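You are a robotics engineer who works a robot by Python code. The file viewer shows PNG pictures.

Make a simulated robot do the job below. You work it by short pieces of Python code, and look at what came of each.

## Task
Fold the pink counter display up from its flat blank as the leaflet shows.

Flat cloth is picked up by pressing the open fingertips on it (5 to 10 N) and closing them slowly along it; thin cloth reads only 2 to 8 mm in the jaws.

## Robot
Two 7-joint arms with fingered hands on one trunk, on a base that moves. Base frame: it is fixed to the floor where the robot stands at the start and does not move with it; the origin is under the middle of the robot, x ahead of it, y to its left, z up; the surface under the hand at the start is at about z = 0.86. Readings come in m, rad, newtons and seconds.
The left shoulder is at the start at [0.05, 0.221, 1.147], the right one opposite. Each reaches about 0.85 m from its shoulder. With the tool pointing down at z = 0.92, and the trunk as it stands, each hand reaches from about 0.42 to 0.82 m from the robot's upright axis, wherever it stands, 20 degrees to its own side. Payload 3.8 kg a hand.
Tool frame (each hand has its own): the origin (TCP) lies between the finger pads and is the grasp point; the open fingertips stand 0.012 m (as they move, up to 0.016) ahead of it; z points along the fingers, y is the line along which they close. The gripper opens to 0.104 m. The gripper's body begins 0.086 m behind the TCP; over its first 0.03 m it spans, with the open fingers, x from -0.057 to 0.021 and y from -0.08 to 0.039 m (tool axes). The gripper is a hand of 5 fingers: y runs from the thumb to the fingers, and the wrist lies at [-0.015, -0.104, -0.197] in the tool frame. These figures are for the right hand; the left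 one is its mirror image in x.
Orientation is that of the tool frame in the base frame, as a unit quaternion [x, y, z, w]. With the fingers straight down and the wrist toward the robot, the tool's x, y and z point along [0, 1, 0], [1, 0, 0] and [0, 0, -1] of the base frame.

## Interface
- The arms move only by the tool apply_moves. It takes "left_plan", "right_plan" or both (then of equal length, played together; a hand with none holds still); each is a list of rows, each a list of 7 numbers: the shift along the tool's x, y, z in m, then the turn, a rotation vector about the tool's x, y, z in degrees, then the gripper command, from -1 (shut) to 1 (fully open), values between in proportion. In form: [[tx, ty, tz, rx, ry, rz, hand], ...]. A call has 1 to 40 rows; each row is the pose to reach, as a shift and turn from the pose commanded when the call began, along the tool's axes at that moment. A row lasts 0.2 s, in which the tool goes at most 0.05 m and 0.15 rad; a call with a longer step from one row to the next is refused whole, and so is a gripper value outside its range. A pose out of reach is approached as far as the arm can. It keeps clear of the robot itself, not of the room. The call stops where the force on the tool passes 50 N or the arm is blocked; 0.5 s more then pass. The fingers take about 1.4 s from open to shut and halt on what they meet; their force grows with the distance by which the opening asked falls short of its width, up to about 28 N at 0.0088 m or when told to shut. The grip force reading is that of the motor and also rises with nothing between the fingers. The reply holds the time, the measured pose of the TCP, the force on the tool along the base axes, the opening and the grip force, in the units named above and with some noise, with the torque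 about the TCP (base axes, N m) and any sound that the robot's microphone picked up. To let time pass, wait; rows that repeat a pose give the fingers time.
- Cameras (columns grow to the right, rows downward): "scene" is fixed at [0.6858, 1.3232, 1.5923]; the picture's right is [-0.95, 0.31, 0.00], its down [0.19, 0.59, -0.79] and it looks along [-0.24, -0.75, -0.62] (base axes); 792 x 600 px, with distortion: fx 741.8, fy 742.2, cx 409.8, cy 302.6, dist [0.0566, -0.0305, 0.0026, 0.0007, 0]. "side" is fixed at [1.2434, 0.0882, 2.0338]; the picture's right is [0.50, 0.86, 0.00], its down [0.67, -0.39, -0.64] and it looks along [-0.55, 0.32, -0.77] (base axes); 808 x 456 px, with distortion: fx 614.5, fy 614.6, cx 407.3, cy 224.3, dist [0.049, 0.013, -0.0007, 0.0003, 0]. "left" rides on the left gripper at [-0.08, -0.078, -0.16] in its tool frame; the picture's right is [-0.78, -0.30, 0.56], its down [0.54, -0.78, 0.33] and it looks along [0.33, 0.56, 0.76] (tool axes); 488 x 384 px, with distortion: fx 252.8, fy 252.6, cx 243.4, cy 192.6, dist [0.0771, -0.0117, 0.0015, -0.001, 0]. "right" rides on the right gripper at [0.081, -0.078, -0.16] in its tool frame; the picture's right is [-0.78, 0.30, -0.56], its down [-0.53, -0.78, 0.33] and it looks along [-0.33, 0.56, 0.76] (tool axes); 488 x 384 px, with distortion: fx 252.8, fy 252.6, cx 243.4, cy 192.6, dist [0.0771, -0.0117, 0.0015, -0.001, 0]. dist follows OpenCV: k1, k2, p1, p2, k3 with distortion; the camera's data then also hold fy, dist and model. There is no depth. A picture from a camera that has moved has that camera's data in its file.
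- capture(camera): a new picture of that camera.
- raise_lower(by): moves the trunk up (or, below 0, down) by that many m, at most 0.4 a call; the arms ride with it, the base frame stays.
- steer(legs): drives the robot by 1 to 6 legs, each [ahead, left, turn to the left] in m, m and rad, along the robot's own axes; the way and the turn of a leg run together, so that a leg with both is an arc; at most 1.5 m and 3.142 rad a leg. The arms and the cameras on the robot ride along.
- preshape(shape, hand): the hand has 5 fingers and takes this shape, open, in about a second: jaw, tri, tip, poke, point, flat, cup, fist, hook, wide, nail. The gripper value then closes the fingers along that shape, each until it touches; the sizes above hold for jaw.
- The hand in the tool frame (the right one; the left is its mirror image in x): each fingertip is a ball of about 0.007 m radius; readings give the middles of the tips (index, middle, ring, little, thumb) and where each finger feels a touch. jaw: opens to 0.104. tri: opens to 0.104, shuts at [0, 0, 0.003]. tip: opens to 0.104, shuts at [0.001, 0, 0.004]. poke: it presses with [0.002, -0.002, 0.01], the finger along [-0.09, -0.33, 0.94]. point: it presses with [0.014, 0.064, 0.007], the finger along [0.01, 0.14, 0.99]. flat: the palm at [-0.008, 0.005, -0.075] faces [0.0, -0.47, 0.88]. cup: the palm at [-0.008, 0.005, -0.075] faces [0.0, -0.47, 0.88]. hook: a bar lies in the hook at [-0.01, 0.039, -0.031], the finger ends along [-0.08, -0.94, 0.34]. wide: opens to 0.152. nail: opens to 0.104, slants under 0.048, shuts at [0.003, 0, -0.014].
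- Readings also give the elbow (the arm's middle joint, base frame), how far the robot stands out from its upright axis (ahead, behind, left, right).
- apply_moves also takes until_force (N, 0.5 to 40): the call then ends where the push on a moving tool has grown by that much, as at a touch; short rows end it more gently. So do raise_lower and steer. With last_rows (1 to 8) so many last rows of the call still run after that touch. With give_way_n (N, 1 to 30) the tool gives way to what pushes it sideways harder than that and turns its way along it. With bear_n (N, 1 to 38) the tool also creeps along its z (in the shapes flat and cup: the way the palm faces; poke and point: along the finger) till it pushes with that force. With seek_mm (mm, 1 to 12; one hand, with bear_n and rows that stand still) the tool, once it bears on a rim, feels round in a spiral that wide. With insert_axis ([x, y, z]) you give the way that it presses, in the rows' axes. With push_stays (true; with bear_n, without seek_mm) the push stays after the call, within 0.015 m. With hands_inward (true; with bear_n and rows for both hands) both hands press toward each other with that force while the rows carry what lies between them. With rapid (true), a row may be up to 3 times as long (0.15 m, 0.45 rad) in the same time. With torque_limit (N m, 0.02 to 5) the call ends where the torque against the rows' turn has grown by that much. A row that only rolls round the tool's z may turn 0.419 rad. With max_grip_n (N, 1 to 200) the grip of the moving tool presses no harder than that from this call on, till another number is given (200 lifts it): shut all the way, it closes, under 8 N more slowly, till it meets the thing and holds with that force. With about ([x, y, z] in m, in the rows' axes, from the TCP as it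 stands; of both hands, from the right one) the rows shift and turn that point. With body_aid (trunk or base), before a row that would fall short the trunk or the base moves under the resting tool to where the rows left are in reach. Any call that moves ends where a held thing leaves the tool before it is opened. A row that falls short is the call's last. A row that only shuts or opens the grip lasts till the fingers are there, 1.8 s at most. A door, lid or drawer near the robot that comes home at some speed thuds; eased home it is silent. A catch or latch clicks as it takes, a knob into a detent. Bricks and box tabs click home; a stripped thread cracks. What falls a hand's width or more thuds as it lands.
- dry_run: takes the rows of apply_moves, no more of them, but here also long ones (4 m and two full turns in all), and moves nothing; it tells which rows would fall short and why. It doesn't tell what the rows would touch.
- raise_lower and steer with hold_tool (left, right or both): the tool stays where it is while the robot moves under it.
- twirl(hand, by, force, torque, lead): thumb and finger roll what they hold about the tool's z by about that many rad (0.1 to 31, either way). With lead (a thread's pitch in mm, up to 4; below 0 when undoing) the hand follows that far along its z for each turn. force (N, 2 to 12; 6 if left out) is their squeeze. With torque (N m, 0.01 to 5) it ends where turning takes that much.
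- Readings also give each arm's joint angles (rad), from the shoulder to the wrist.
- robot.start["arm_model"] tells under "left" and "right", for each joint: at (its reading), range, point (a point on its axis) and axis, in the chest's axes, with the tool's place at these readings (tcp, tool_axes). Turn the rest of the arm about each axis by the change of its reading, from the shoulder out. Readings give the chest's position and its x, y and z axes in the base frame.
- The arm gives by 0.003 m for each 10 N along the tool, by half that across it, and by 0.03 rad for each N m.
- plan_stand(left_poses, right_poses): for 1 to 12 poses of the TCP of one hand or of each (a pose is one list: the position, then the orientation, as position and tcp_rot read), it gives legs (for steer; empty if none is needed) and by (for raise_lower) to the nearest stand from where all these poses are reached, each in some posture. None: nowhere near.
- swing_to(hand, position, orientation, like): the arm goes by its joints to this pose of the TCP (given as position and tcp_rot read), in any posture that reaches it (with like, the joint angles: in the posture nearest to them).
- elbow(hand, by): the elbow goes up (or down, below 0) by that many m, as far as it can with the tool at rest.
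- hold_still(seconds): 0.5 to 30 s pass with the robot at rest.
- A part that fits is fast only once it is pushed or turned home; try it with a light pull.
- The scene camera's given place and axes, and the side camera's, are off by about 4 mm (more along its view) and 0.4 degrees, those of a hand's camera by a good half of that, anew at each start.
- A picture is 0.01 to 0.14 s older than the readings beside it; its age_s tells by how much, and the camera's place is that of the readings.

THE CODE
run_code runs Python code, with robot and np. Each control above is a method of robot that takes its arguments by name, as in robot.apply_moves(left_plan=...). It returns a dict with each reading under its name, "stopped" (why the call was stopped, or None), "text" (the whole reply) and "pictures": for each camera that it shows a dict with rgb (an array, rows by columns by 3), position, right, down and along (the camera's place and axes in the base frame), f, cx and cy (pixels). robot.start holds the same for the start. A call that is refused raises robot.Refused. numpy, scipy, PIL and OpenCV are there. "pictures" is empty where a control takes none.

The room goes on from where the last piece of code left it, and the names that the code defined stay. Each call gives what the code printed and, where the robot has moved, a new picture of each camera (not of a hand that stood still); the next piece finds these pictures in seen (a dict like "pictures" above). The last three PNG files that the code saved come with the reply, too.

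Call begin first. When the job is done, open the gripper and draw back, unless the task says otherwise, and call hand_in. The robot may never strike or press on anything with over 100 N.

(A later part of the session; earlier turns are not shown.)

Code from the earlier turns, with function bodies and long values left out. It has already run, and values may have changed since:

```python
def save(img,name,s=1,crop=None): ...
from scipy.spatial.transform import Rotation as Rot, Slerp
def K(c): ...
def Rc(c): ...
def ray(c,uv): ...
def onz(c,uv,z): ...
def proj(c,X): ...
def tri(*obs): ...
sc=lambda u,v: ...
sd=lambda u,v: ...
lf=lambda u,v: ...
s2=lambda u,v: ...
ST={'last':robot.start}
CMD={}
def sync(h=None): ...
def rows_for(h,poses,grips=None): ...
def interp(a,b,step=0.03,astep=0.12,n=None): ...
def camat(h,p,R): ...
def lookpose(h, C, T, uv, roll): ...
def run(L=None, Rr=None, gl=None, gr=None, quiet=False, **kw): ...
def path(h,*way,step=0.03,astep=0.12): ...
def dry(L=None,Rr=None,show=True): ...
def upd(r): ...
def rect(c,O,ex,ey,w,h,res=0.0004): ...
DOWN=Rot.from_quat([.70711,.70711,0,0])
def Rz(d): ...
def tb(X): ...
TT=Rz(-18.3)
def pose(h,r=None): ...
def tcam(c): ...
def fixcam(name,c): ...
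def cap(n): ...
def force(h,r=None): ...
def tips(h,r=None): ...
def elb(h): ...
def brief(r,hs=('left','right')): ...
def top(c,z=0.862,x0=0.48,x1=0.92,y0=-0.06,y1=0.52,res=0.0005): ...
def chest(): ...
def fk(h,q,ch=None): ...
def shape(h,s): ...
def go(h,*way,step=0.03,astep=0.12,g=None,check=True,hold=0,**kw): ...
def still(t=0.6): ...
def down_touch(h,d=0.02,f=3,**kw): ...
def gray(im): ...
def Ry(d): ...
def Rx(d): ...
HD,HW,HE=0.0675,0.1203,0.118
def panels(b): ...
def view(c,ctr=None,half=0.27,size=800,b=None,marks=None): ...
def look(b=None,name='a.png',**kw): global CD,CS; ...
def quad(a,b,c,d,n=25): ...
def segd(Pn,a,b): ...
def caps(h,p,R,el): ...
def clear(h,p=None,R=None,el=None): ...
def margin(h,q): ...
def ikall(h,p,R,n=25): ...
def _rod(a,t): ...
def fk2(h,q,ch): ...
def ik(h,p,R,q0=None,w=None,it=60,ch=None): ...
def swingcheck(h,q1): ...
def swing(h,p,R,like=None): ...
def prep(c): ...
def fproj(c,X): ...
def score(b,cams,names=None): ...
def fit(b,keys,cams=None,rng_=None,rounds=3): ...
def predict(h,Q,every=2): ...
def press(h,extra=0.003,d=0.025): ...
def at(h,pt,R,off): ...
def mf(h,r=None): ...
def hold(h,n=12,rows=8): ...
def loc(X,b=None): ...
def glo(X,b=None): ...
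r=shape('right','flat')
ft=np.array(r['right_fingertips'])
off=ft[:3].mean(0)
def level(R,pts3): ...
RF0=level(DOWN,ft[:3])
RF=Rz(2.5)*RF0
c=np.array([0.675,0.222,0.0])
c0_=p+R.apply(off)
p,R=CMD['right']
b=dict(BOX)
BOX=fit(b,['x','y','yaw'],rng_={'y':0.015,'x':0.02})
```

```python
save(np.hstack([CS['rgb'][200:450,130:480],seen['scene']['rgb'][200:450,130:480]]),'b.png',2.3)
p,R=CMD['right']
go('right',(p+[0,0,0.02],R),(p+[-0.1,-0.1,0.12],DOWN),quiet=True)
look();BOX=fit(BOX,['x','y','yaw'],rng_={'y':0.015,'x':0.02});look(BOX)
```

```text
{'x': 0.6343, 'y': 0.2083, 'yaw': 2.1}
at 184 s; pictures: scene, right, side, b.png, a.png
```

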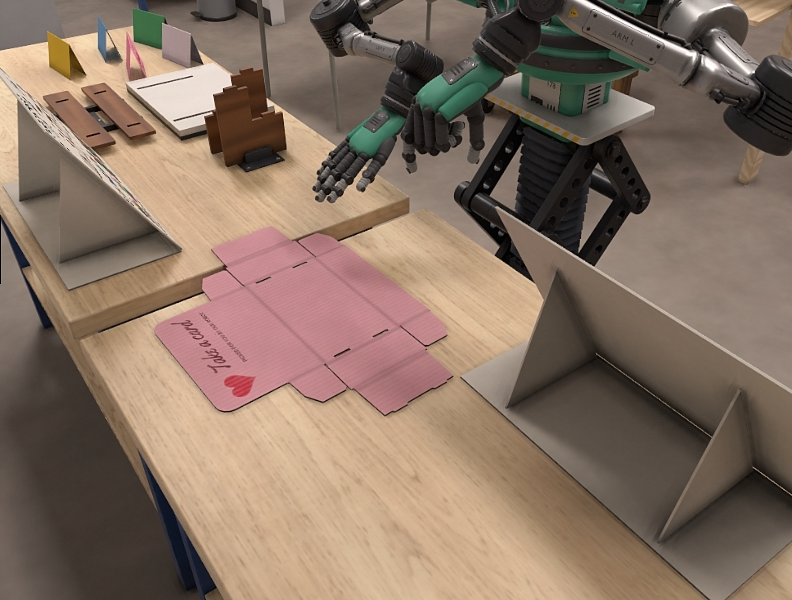

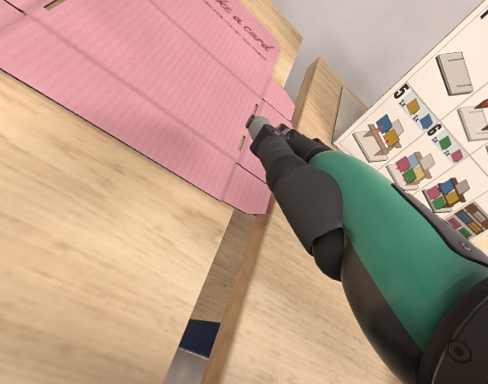

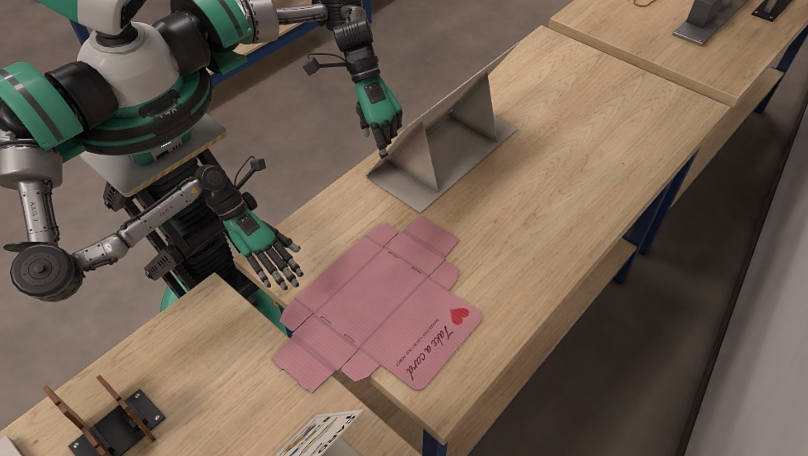

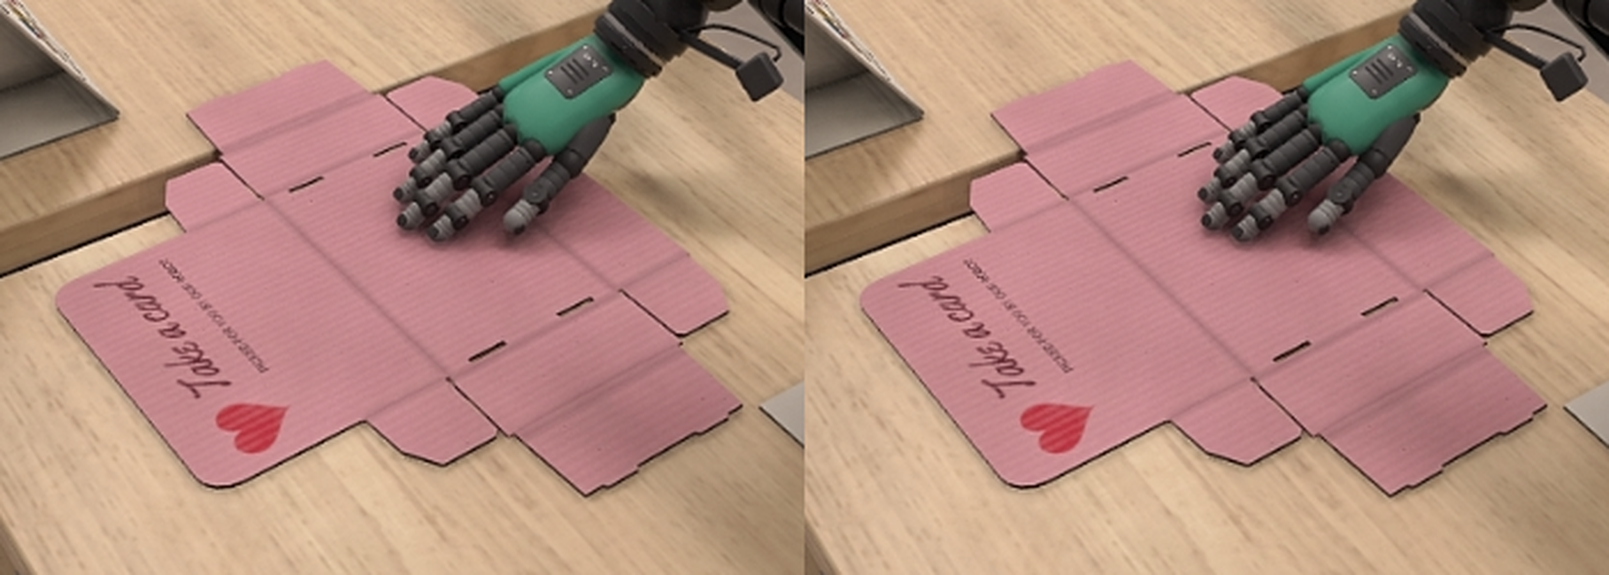

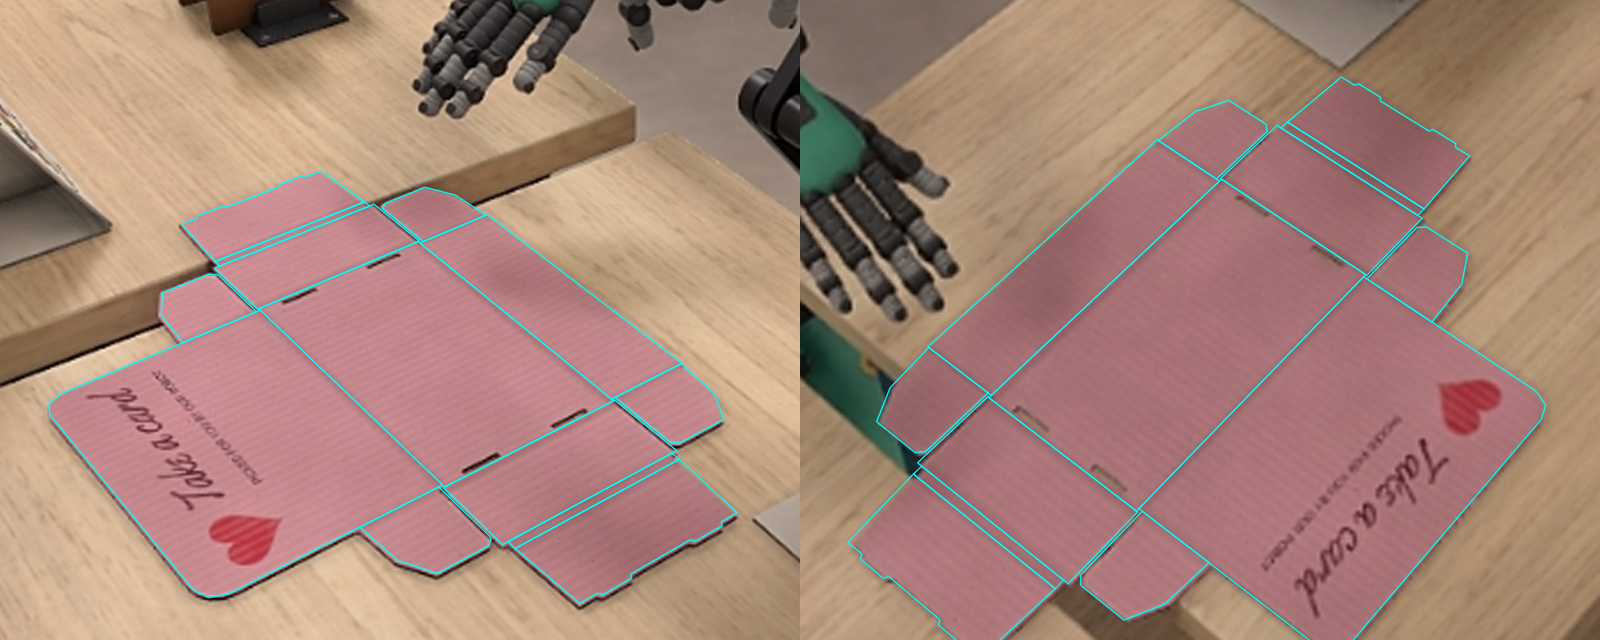

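```python
shape('right','point');shape('left','point')
IXR=np.array(ST['last']['right_fingertips'][0]);IXL=np.array(ST['last']['left_fingertips'][0]);print(IXR,IXL)
RL=Rz(-12)*DOWN;RR=Rz(5)*DOWN
pl=glo([0.140,0.131,0]);pr=glo([0.140,-0.133,0])
QL=path('left',at('left',(0.68,0.30,1.05),RL,IXL),at('left',pl+[0,0,0.08],RL,IXL),at('left',pl+[0,0,0.02],RL,IXL))
QR=path('right',at('right',pr+[0,0,0.08],RR,IXR),at('right',pr+[0,0,0.02],RR,IXR))
print(predict('left',QL),predict('right',QR))
if dry(L=QL,Rr=QR) and predict('left',QL)[3][0]>0.025:
    run(L=QL,Rr=QR)
    print(clear('left'),clear('right'))
    down_touch('left',0.02,2.5);down_touch('right',0.02,2.5)
    print(loc(tips('left')[0]),loc(tips('right')[0]))
    look(BOX)
```

```text
[0.0132 0.0589 0.0032] [-0.0137  0.0653 -0.001 ]
(array([ 1.03,  0.61, -1.01,  1.03,  0.99, -0.84,  0.13]), np.float64(0.0001), array([0.29, 0.48, 1.12]), (np.float64(-0.001), 'leaflet', 'fore')) (array([ 1.2 ,  0.19, -1.3 ,  0.86,  0.72, -0.91,  0.72]), np.float64(0.0001), array([ 0.34, -0.13,  1.14]), (np.float64(0.082), 'holder', 'elbow'))
at 187 s; pictures: scene, left, side
```

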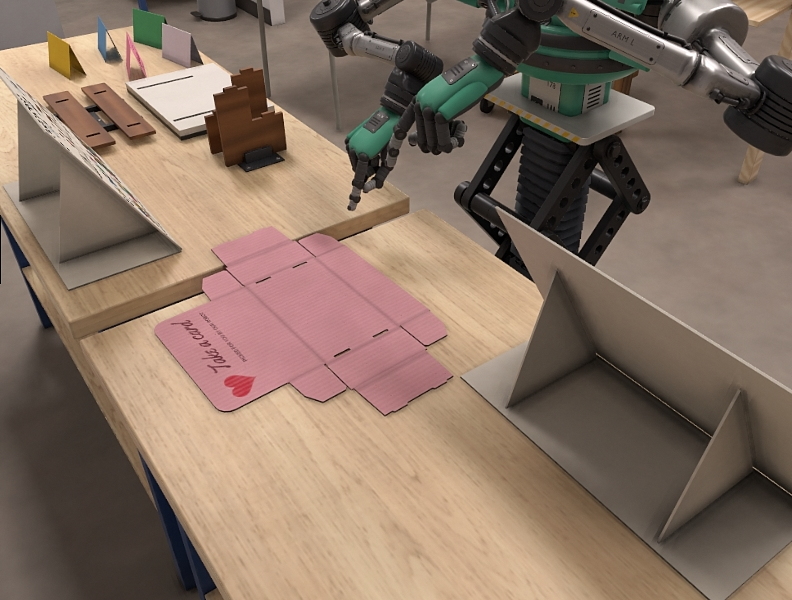

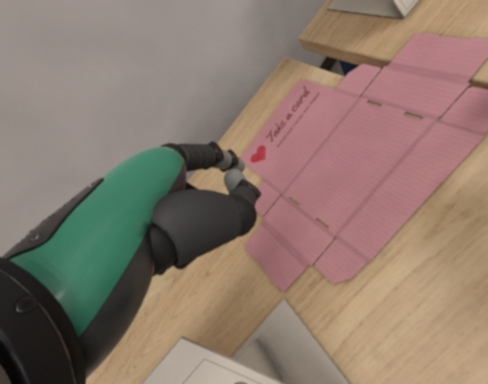

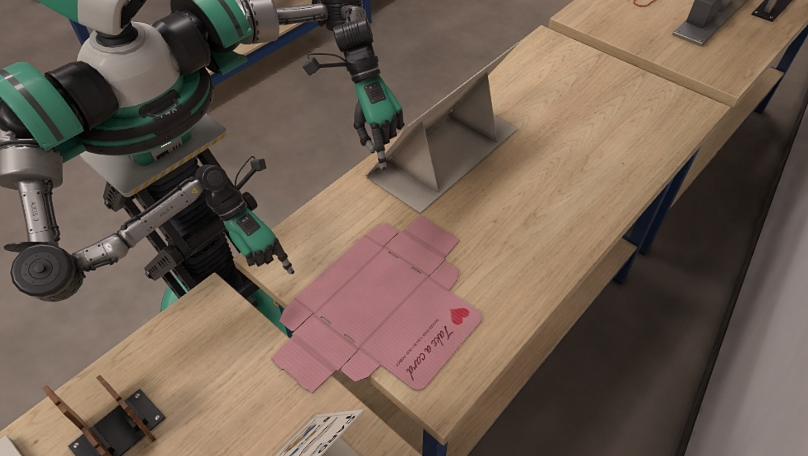

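```python
still(0.6)
IXR=np.array(ST['last']['right_fingertips'][0]);IXL=np.array(ST['last']['left_fingertips'][0]);print(IXR,IXL)
RL=Rz(14)*DOWN;RR=Rz(12)*DOWN
QL=path('left',at('left',(0.68,0.30,1.05),RL,IXL),at('left',pl+[0,0,0.08],RL,IXL),at('left',pl+[0,0,0.02],RL,IXL))
QR=path('right',at('right',pr+[0,0,0.08],RR,IXR),at('right',pr+[0,0,0.02],RR,IXR))
print(predict('left',QL),predict('right',QR))
if dry(L=QL,Rr=QR) and predict('left',QL)[3][0]>0.025:
    run(L=QL,Rr=QR)
    print(clear('left'),clear('right'))
    down_touch('left',0.02,2.5);down_touch('right',0.02,2.5)
    print(loc(tips('left')[0]),loc(tips('right')[0]))
    look(BOX)
```

```text
[0.0132 0.0589 0.0032] [-0.0141  0.0627  0.0002]
(array([ 1.06,  0.55, -1.12,  1.14,  0.6 , -1.03,  0.9 ]), np.float64(0.0001), array([0.3 , 0.46, 1.12]), (np.float64(0.048), 'leaflet', 'fore')) (array([ 1.2 ,  0.21, -1.29,  0.84,  0.84, -0.85,  0.53]), np.float64(0.0001), array([ 0.34, -0.14,  1.14]), (np.float64(0.078), 'leaflet2', 'palm'))
t=190.6 stop=None
 left p=[0.7023 0.3446 0.8755] F=[ 0.5  0.  -0.4] w=0.0959 elbow=[0.3  0.47 1.12]
 right p=[0.7254 0.0546 0.8842] F=[-0.1  0.7  0. ] w=0.0002 elbow=[ 0.35 -0.14  1.14]
(np.float64(0.045), 'leaflet', 'fore') (np.float64(0.077), 'leaflet2', 'palm')
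t=192.7 stop=stopped in row 8 (left hand): the force on the tool changed by as much as was asked; the commanded pose now lies on the row's line, as far along as the tool got
 left p=[0.7025 0.3434 0.8661] F=[-0.4 -0.6  1.9] w=0.0001 elbow=[0.3  0.46 1.11]
  | left_touch: [[-0.0135, 0.0634, 0.0061], -, -, -, -]
t=195.5 stop=stopped in row 11 (right hand): the force on the tool changed by as much as was asked; the commanded pose now lies on the row's line, as far along as the tool got
 right p=[0.7257 0.0562 0.8675] F=[ 0.3  0.3 -0.5] w=0.096 elbow=[ 0.34 -0.14  1.14]
  | left_touch: [[-0.0141, 0.0625, 0.0061], -, -, -, -]
[0.1373 0.1317 0.0038] [ 0.1462 -0.1307  0.0052]
at 195 s; pictures: scene, right, left, side, a.png
```

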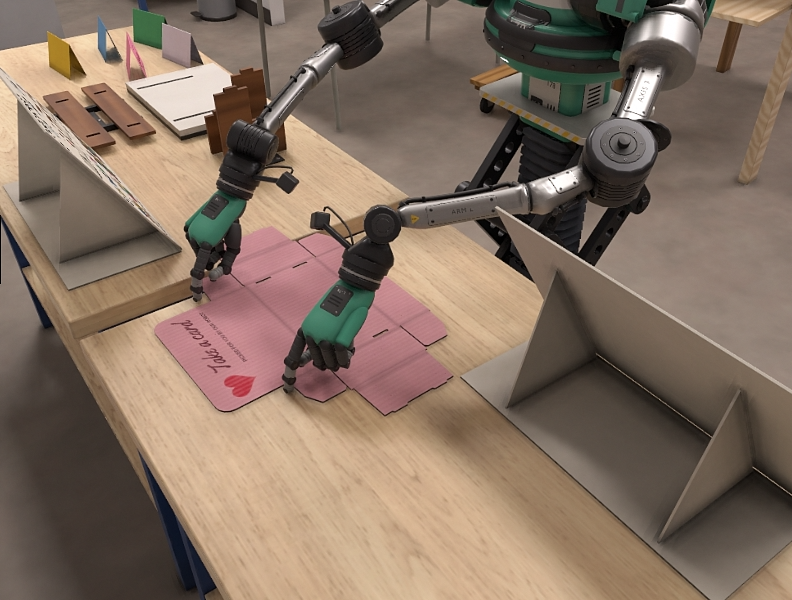

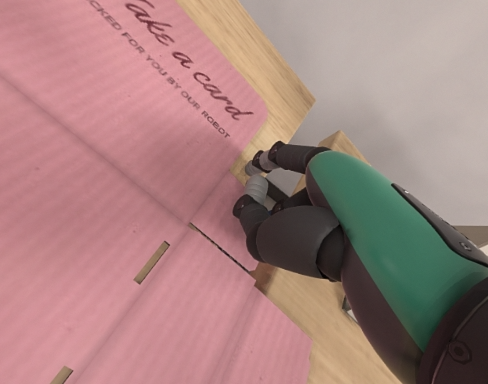

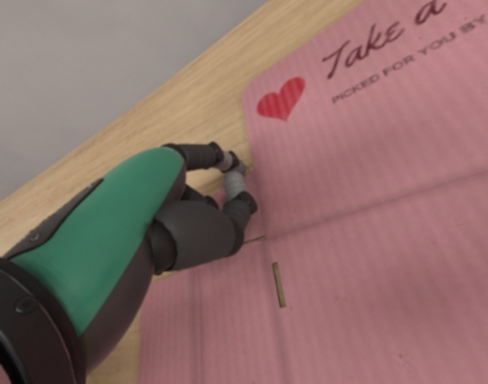

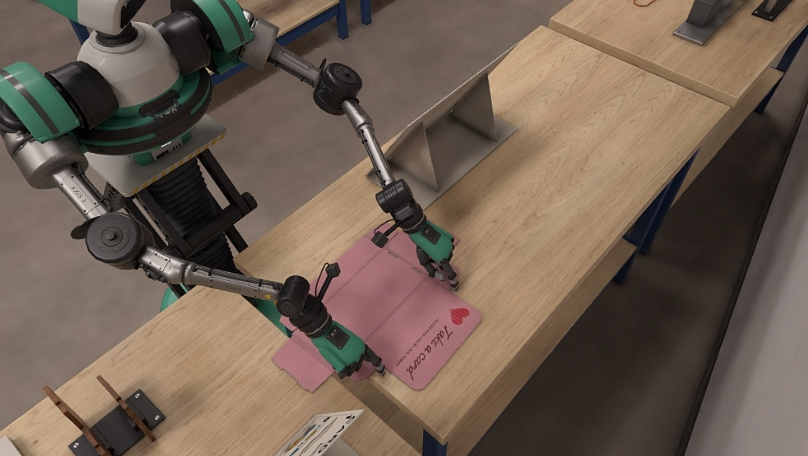

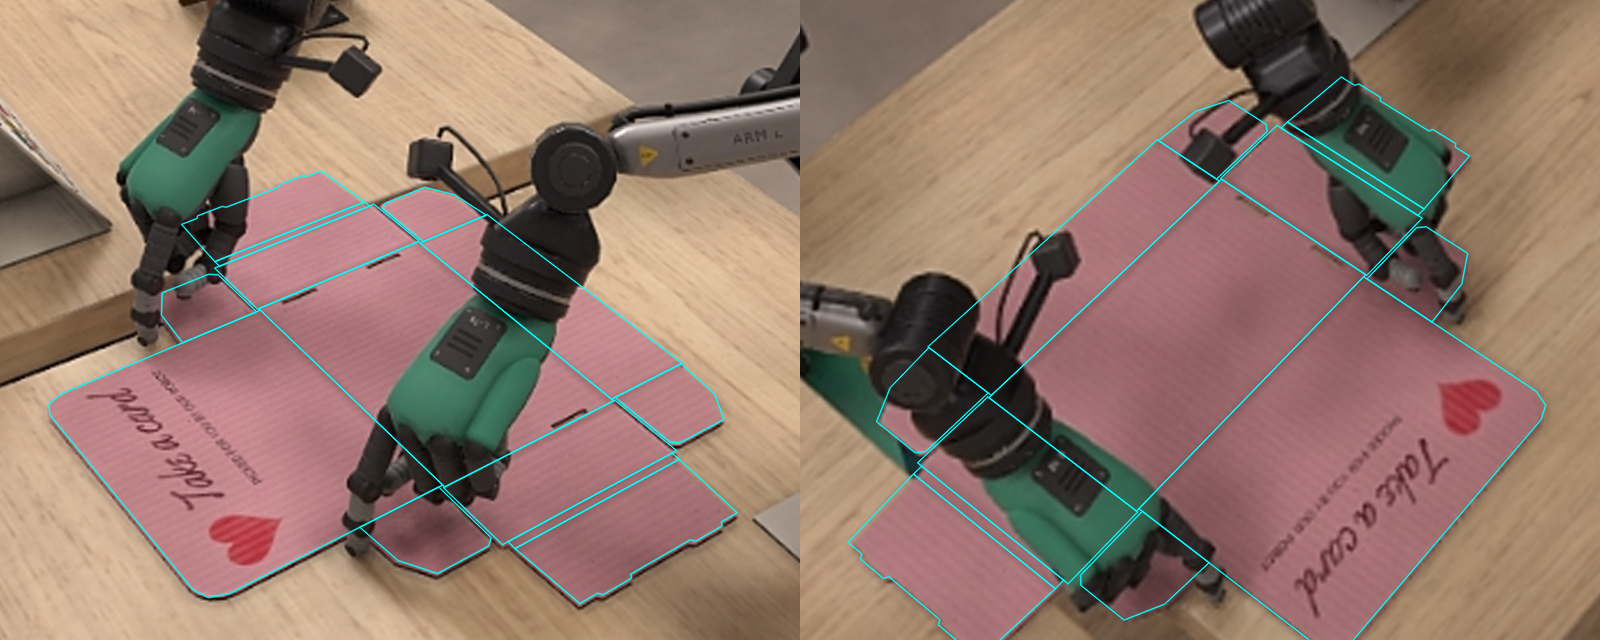

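```python
def tipmove(h,i,target,n=None,step=0.005,R1=None):
    p,R=CMD[h];off=np.array(ST['last'][h+'_fingertips'][i])
    R1=R1 or R
    t=np.array(target,float)
    if len(t)==2: t=np.r_[t,(p+R.apply(off))[2]]
    return interp((p,R),at(h,t,R1,off),step,0.1,n)
def cornerpush(x,y,yaw=0,n=20):
    b={**BOX,'x':x,'y':y,'yaw':yaw}
    QL=tipmove('left',0,glo([0.134,0.124,0],b)[:2],n);QR=tipmove('right',0,glo([0.134,-0.133,0],b)[:2],n)
    pr_=predict('left',QL);print(pr_)
    if dry(L=QL,Rr=QR) and pr_[3][0]>0.02: run(L=QL+[QL[-1]]*2,Rr=QR)
    return b
for h in ('left','right'):
    p,R=CMD[h];CMD[h]=(p,R);go(h,(p-[0,0,0.0005],R),check=False,quiet=True)
b=cornerpush(0.575,0.199)
look();BOX=fit(b,['x','y','yaw']);look(BOX);print(loc(tips('left')[0]),loc(tips('right')[0]),clear('left'))
```

```text
(array([ 0.93,  0.67, -1.12,  1.44,  0.49, -1.12,  1.07]), np.float64(0.0001), array([0.27, 0.49, 1.1 ]), (np.float64(0.048), 'leaflet', 'fore'))
t=201.5 stop=None
 left p=[0.6441 0.3228 0.8651] F=[ 0.5 -0.5  1. ] w=0.0962 elbow=[0.27 0.49 1.1 ]
 right p=[0.6514 0.0365 0.8665] F=[-0.   0.5  0.6] w=0.0961 elbow=[ 0.31 -0.21  1.12]
  | left_mean force: [0.07, 0.68, 1.12]
  | left_touch: [[-0.0145, 0.0615, 0.0052], -, -, -, -]
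  | right_mean force: [-0.23, -0.24, 0.32]
  | right_touch: [[0.0148, 0.0602, 0.0045], -, -, -, -]
{'x': 0.573, 'y': 0.199, 'yaw': 0.2}
[0.1356 0.1244 0.0028] [ 0.136  -0.1356  0.0025] (np.float64(0.062), 'leaflet', 'fore')
at 202 s; pictures: scene, right, left, side, a.png
```

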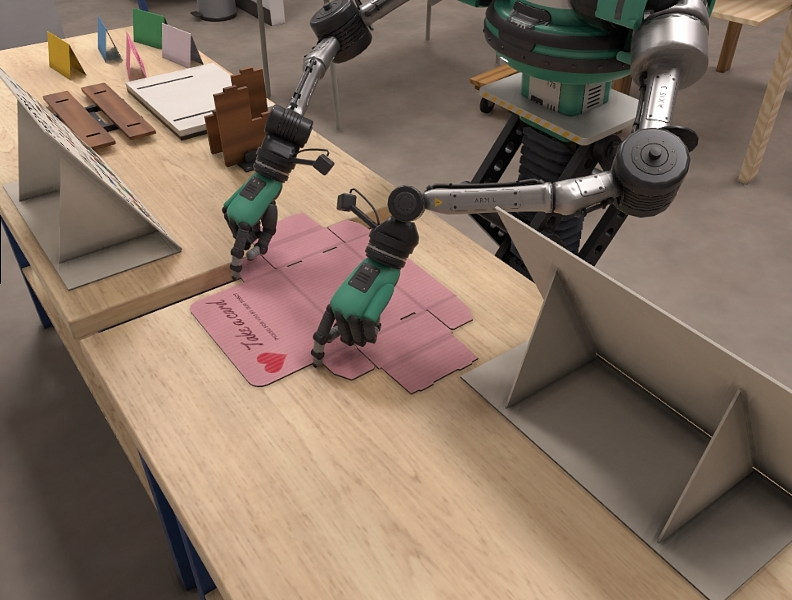

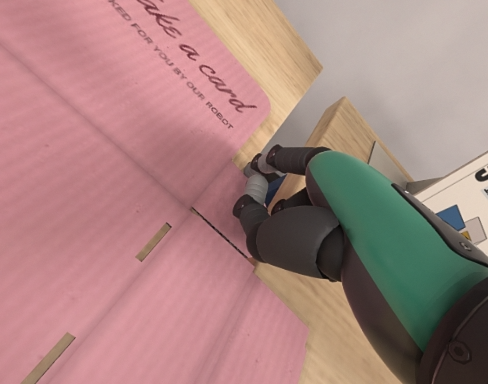

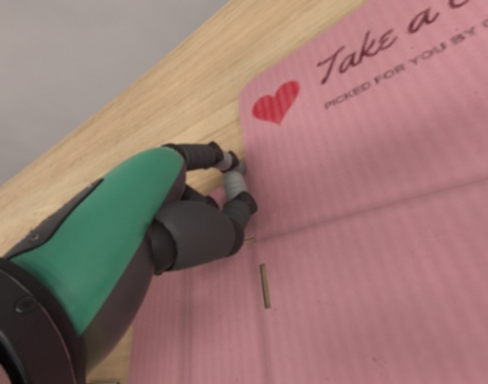

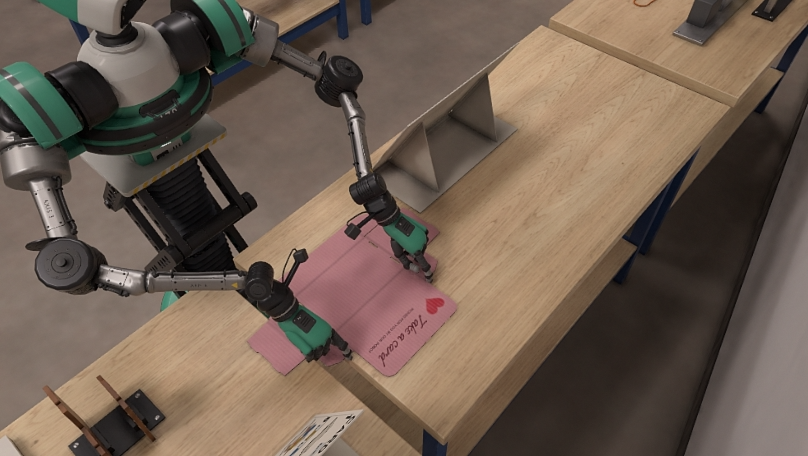

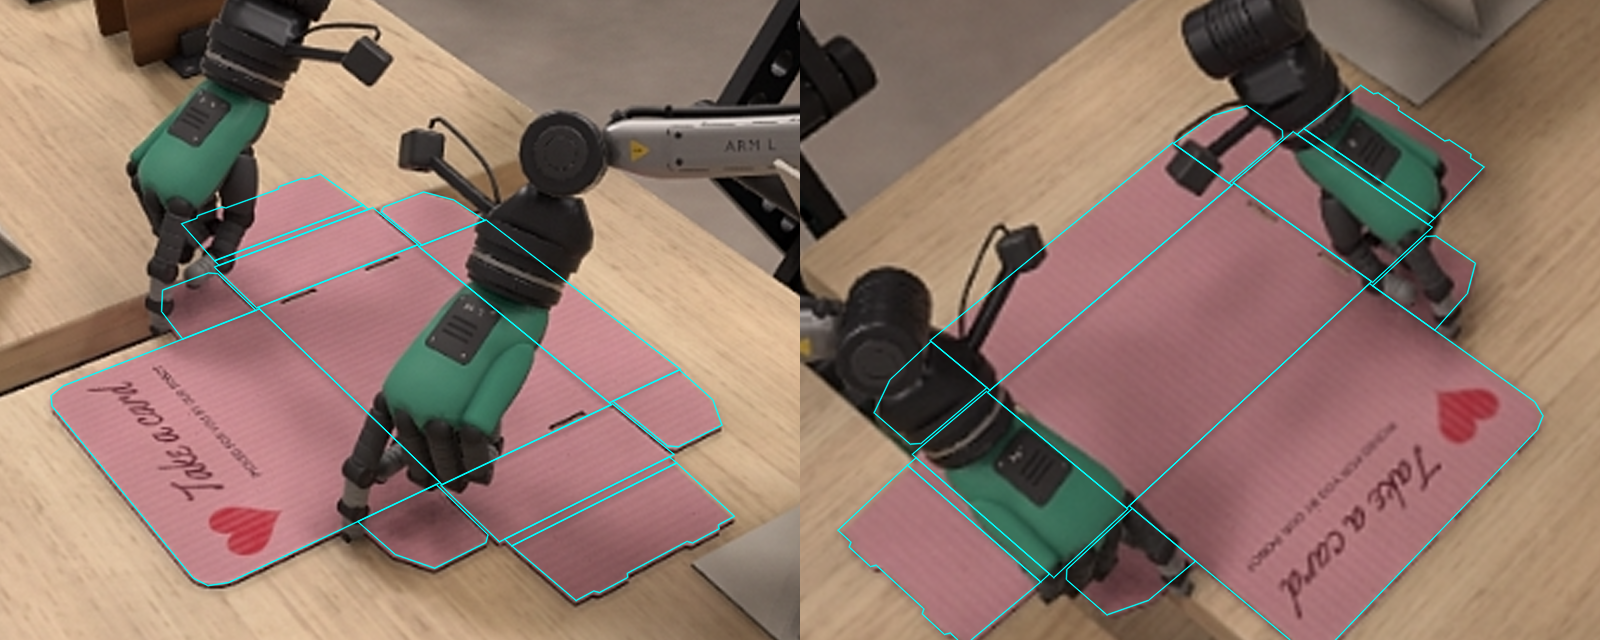

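```python
b=cornerpush(0.555,0.187,n=8)
look();BOX=fit(b,['x','y','yaw'])
if abs(BOX['y']-0.187)<0.004 and abs(BOX['yaw'])<2:
    b=cornerpush(0.515,0.158,n=14)
    look();BOX=fit(b,['x','y','yaw'])
look(BOX);print(loc(tips('left')[0]),loc(tips('right')[0]),clear('left'),clear('right'))
```

```text
(array([ 0.89,  0.69, -1.11,  1.54,  0.46, -1.17,  1.11]), np.float64(0.0), array([0.26, 0.5 , 1.1 ]), (np.float64(0.065), 'leaflet', 'fore'))
t=203.8 stop=None
 left p=[0.6256 0.3114 0.8657] F=[0.7 0.3 1.6] w=0.0 elbow=[0.26 0.5  1.1 ]
 right p=[0.6319 0.0256 0.8673] F=[0.9 0.2 0.2] w=0.0961 elbow=[ 0.3  -0.24  1.12]
  | left_mean force: [0.59, 0.25, 1.28]
  | left_touch: [[-0.0138, 0.0614, 0.0049], -, -, -, -]
  | right_mean force: [-0.22, -0.35, 0.01]
{'x': 0.5563, 'y': 0.1897, 'yaw': 0.0}
(array([ 0.83,  0.71, -1.13,  1.71,  0.39, -1.27,  1.22]), np.float64(0.0001), array([0.25, 0.5 , 1.09]), (np.float64(0.076), 'leaflet', 'fore'))
t=207.4 stop=None
 left p=[0.584  0.2811 0.8652] F=[0.5 1.3 0.9] w=0.0962 elbow=[0.25 0.51 1.09]
 right p=[ 0.5908 -0.0032  0.8679] F=[ 0.5  0.  -0.4] w=0.0961 elbow=[ 0.28 -0.28  1.12]
  | left_mean force: [0.35, 0.9, 1.61]
  | left_touch: [[-0.0145, 0.0619, 0.005], -, -, -, -]
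  | right_mean force: [-0.15, -0.34, -0.08]
{'x': 0.5124, 'y': 0.159, 'yaw': -0.2}
[0.1352 0.1246 0.0029] [ 0.1357 -0.1353  0.0049] (np.float64(0.1), 'leaflet', 'fore') (np.float64(0.094), 'holder', 'elbow')
at 207 s; pictures: scene, right, left, side, a.png
```

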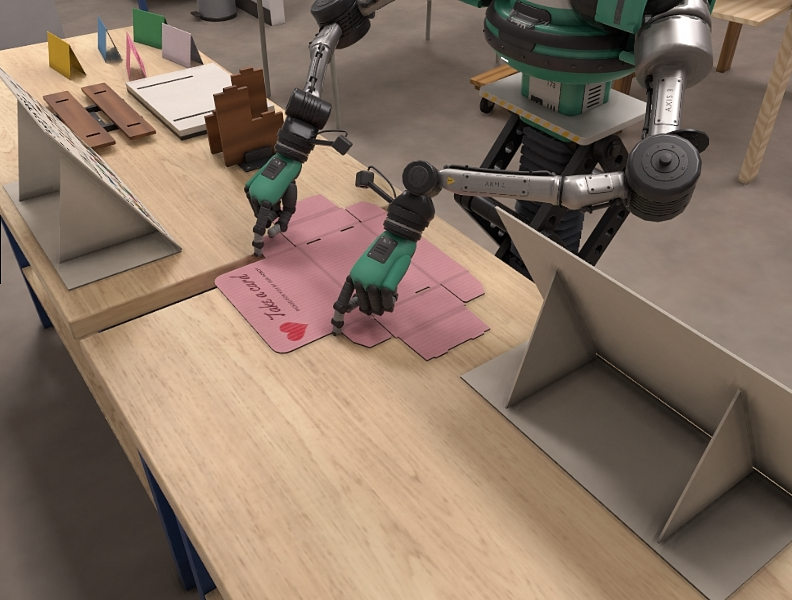

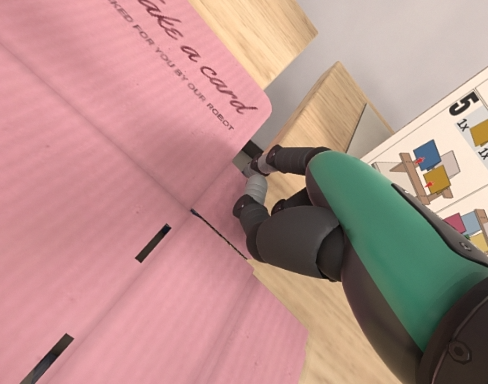

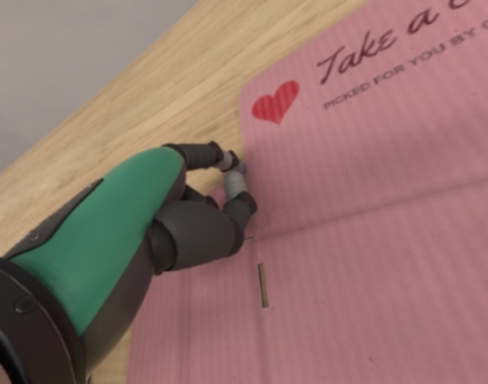

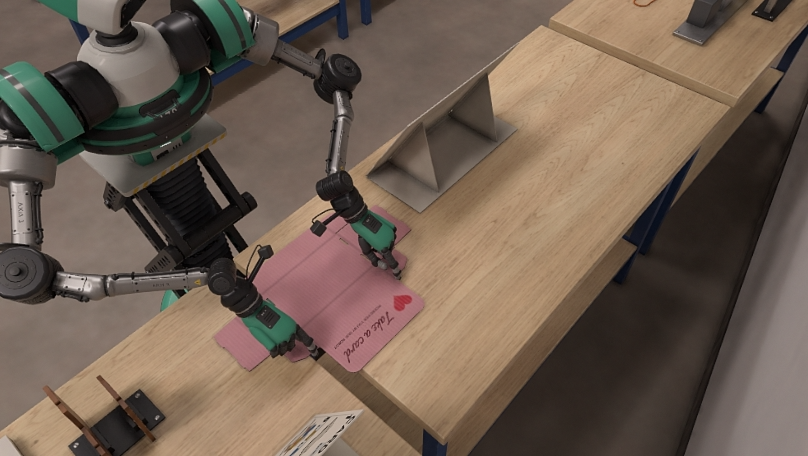

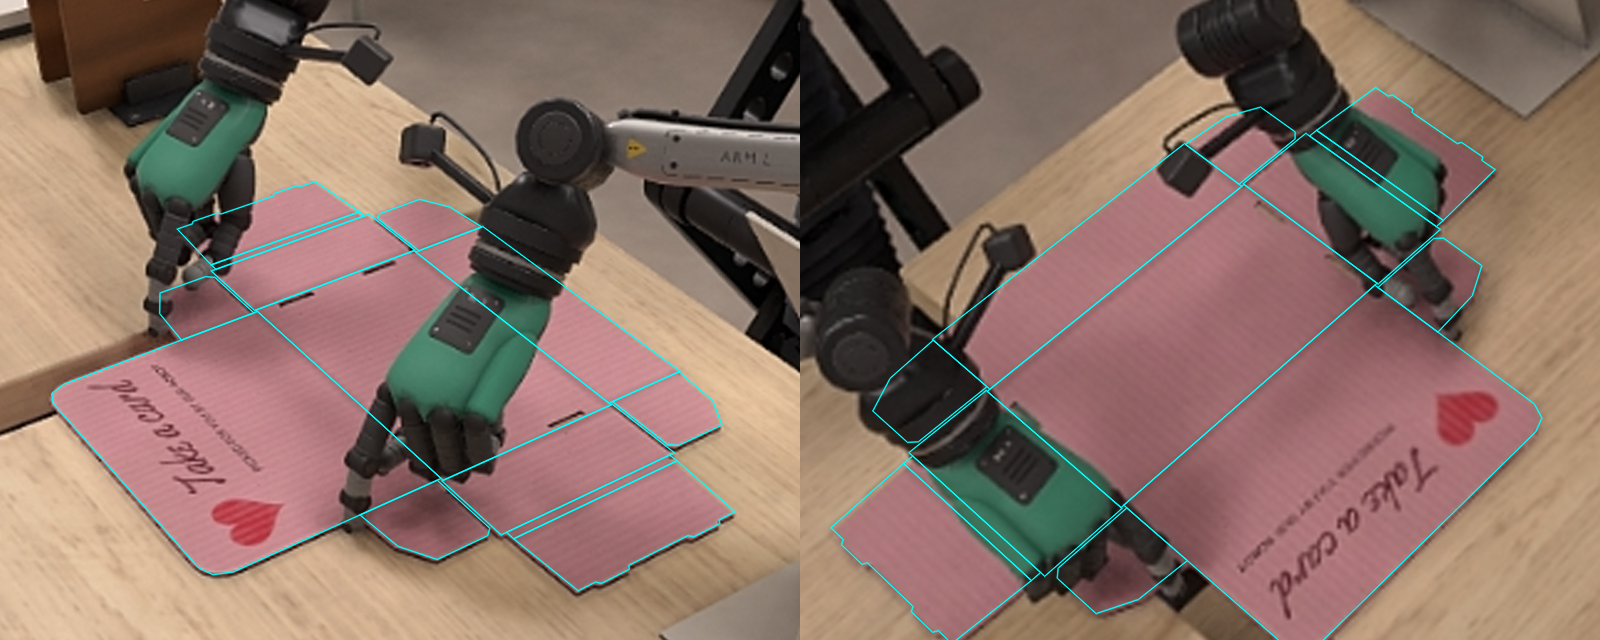

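```python
QL=path('left',(CMD['left'][0]+[0.003,0.003,0.03],CMD['left'][1]),((0.6,0.22,0.97),Rz(-20)*DOWN))
QR=path('right',(CMD['right'][0]+[0.003,0,0.03],CMD['right'][1]),((0.56,-0.01,0.97),Rz(12)*DOWN))
run(L=QL,Rr=QR)
r=upd(robot.steer(legs=[[-0.11,0.0,0]]));print(brief(r),TT.apply(r['robot x, y, heading'][:2]+[0]))
shape('left','tip');shape('right','nail')
RL=Rz(-45)*DOWN
Q=path('left',((0.545,0.17,0.95),RL),((0.545,0.17,0.888),RL));print(predict('left',Q))
go('left',((0.545,0.17,0.95),RL),((0.545,0.17,0.888),RL),g=0.3);down_touch('left',0.02,3);hold('left',12);print(clear('left'))
RH=Rz(12)*Ry(-30)*DOWN
r=go('right',at('right',(0.365,0.046,0.92),RH,[0.0015,-0.0337,-0.0122]),g=0.0,hold=3)
TH_R=np.array(r['right_fingertips'][4]);print(TH_R,tips('right'))
look(BOX)
```

```text
t=209.4 stop=None
 left p=[0.6014 0.2202 0.969 ] F=[ 0.5  0.5 -0.2] w=0.0962 elbow=[0.28 0.5  1.14]
 right p=[ 0.5595 -0.011   0.9711] F=[-0.8 -0.2 -0.5] w=0.0961 elbow=[ 0.26 -0.31  1.16]
t=211.2 stop=None
 left p=[0.4894 0.22   0.9692] F=[-0.3 -0.5  0.2] w=0.0962 elbow=[0.17 0.5  1.13]
 right p=[ 0.4488 -0.0117  0.9703] F=[ 0.6 -0.4 -0.6] w=0.0961 elbow=[ 0.15 -0.31  1.16] [-0.0605  0.1107  0.    ]
(array([ 1.07,  0.43, -1.16,  1.17,  1.17, -0.88, -0.19]), np.float64(0.0001), array([0.2 , 0.43, 1.12]), (np.float64(0.148), 'leaflet', 'fore'))
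t=215.1 stop=None
 left p=[0.5444 0.1699 0.8872] F=[-0.2  0.6  0.6] w=0.0682 elbow=[0.2  0.43 1.11]
t=217.7 stop=stopped in row 10 (left hand): the force on the tool changed by as much as was asked; the commanded pose now lies on the row's line, as far along as the tool got
 left p=[0.5447 0.1688 0.8743] F=[0.  0.  0.6] w=0.0681 elbow=[0.2  0.42 1.11]
  | left_touch: [[-0.0021, 0.045, 0.0117], -, -, -, -]
t=220.0 stop=None
 left p=[0.5456 0.1675 0.8737] F=[-0.4 -0.4 11.5] w=0.0617 elbow=[0.2  0.42 1.11]
  | left_mean force: [-0.53, 0.59, 10.69]
  | left_touch: [[-0.003, 0.0389, 0.0126], -, -, -, [-0.0034, -0.0441, 0.011]]
  | right_mean force: [-0.01, 0.09, 0.05]
(np.float64(0.148), 'leaflet', 'fore')
t=222.5 stop=None
 right p=[0.3991 0.0516 0.9266] F=[ 0.3  0.  -0.3] w=0.0516 elbow=[ 0.11 -0.31  1.09]
  | left_mean force: [-0.29, -0.21, 11.66]
  | left_touch: [[-0.0034, 0.0411, 0.0119], -, -, -, [-0.0044, -0.0436, 0.0108]]
  | right_mean force: [-0.13, -0.11, -0.05]
[-0.0003 -0.0339 -0.012 ] [[0.4214 0.0569 0.9522]
 [0.3738 0.0376 0.9658]
 [0.3705 0.0205 0.9718]
 [0.3698 0.0088 0.9761]
 [0.3646 0.0439 0.92  ]]
at 223 s; pictures: scene, right, left, side, a.png
```

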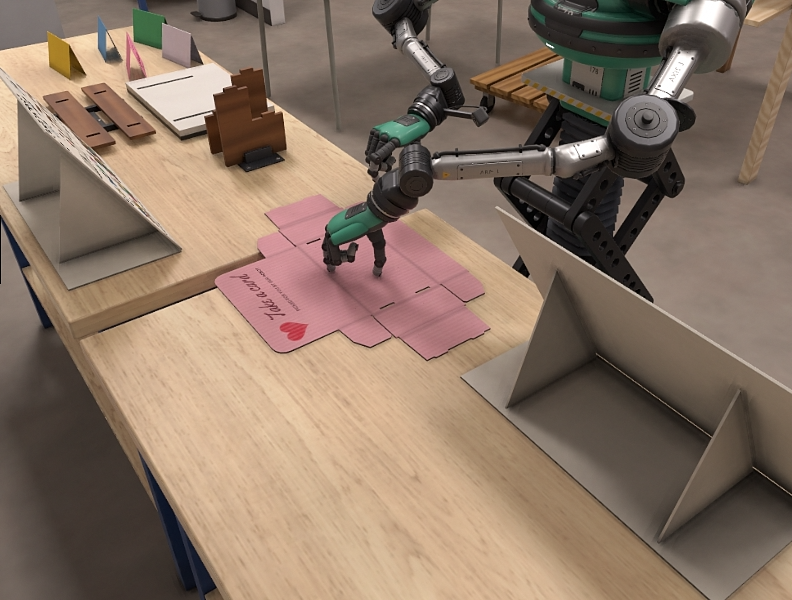

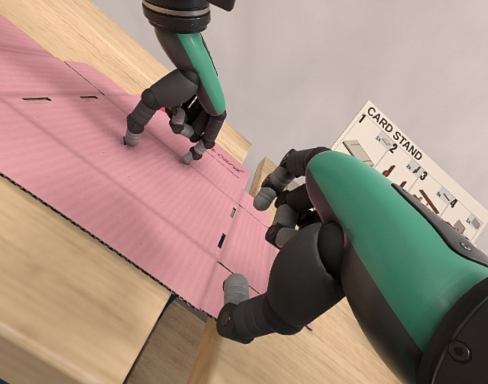

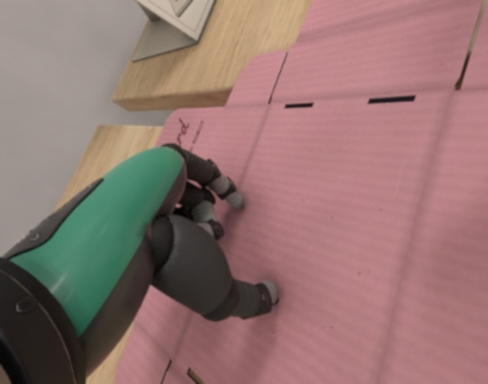

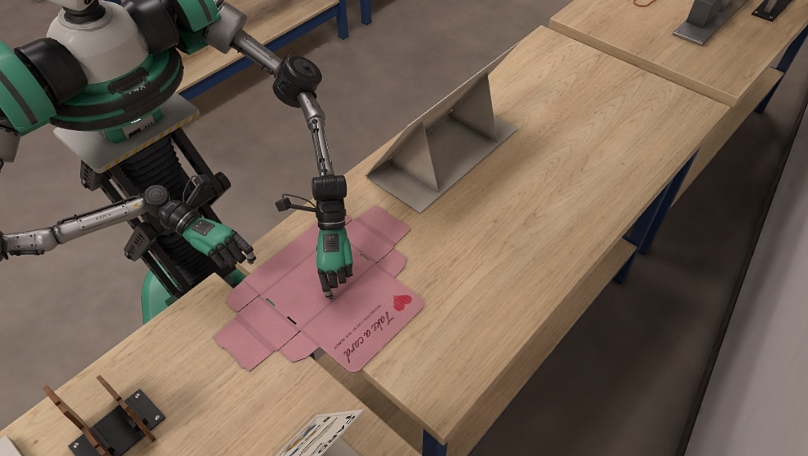

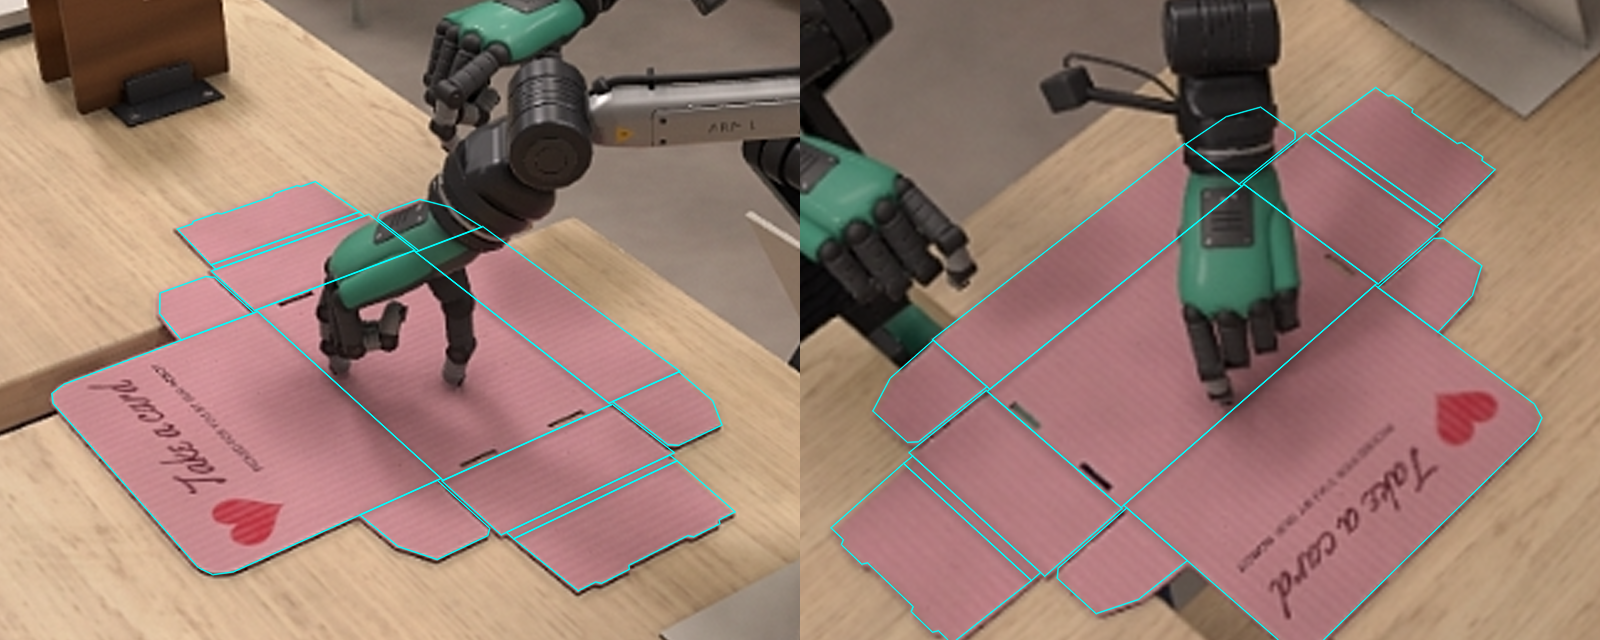

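```python
def tp(h,off,R,pts,step=0.004):
    return path(h,*[at(h,p,R,off) for p in pts],step=step)
def arcF(th,r=0.050,y=-0.112,d=0.0095):
    a=np.radians(th);return glo([-HD-r*np.cos(a)-d*np.sin(a),y,r*np.sin(a)-d*np.cos(a)])
r=run(Rr=tp('right',TH_R,RH,[(0.368,0.046,0.88),(0.368,0.046,0.8485)]),until_force=4);print(tips('right')[4])
if not r['stopped']:
    r=run(Rr=tp('right',TH_R,RH,[(0.394,0.047,0.8485)]),until_force=4);print(tips('right')[4])
if not r['stopped']:
    for ths,y in (((0,5,10),-0.112),((15,20,25),-0.112),((30,35,40,45),-0.108)):
        Q=tp('right',TH_R,RH,[arcF(t,y=y) for t in ths]);r=run(Rr=Q+[Q[-1]]*4,quiet=True)
        print(ths,loc(tips('right')[4]),mf('right'),mf('left'),r.get('right_touch'),r['stopped'])
    BOX['F']=45
look(BOX)
```

```text
t=226.6 stop=None
 right p=[0.4017 0.054  0.8559] F=[-0.2 -0.5 -0.3] w=0.0516 elbow=[ 0.1  -0.29  1.07]
  | left_touch: [[-0.003, 0.041, 0.0118], -, -, -, [-0.0036, -0.0441, 0.011]]
[0.3672 0.0463 0.8493]
t=228.4 stop=None
 right p=[0.4278 0.0552 0.8562] F=[ 0.   0.1 -0.3] w=0.0516 elbow=[ 0.11 -0.28  1.06]
  | left_touch: [[-0.0032, 0.0416, 0.0121], -, -, -, [-0.0036, -0.045, 0.0114]]
[0.3933 0.0475 0.8496]
(0, 5, 10) [-0.117  -0.1121 -0.0013] [ 0.5  0.3 -2.9] [-1.  -0.  12.1] [None, None, None, None, [-0.0003, -0.0311, -0.0172]] None
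(15, 20, 25) [-0.1173 -0.11    0.0128] [-0.5 -0.  -4.9] [ 0.5 -0.7 12.5] [None, None, None, None, [0.0023, -0.0285, -0.0162]] None
(30, 35, 40, 45) [-0.1112 -0.1074  0.0282] [-3.4 -2.9 -5.2] [ 2.6 -0.  13.7] [None, None, None, None, [0.0018, -0.029, -0.0163]] None
at 236 s; pictures: scene, right, left, side, a.png
```

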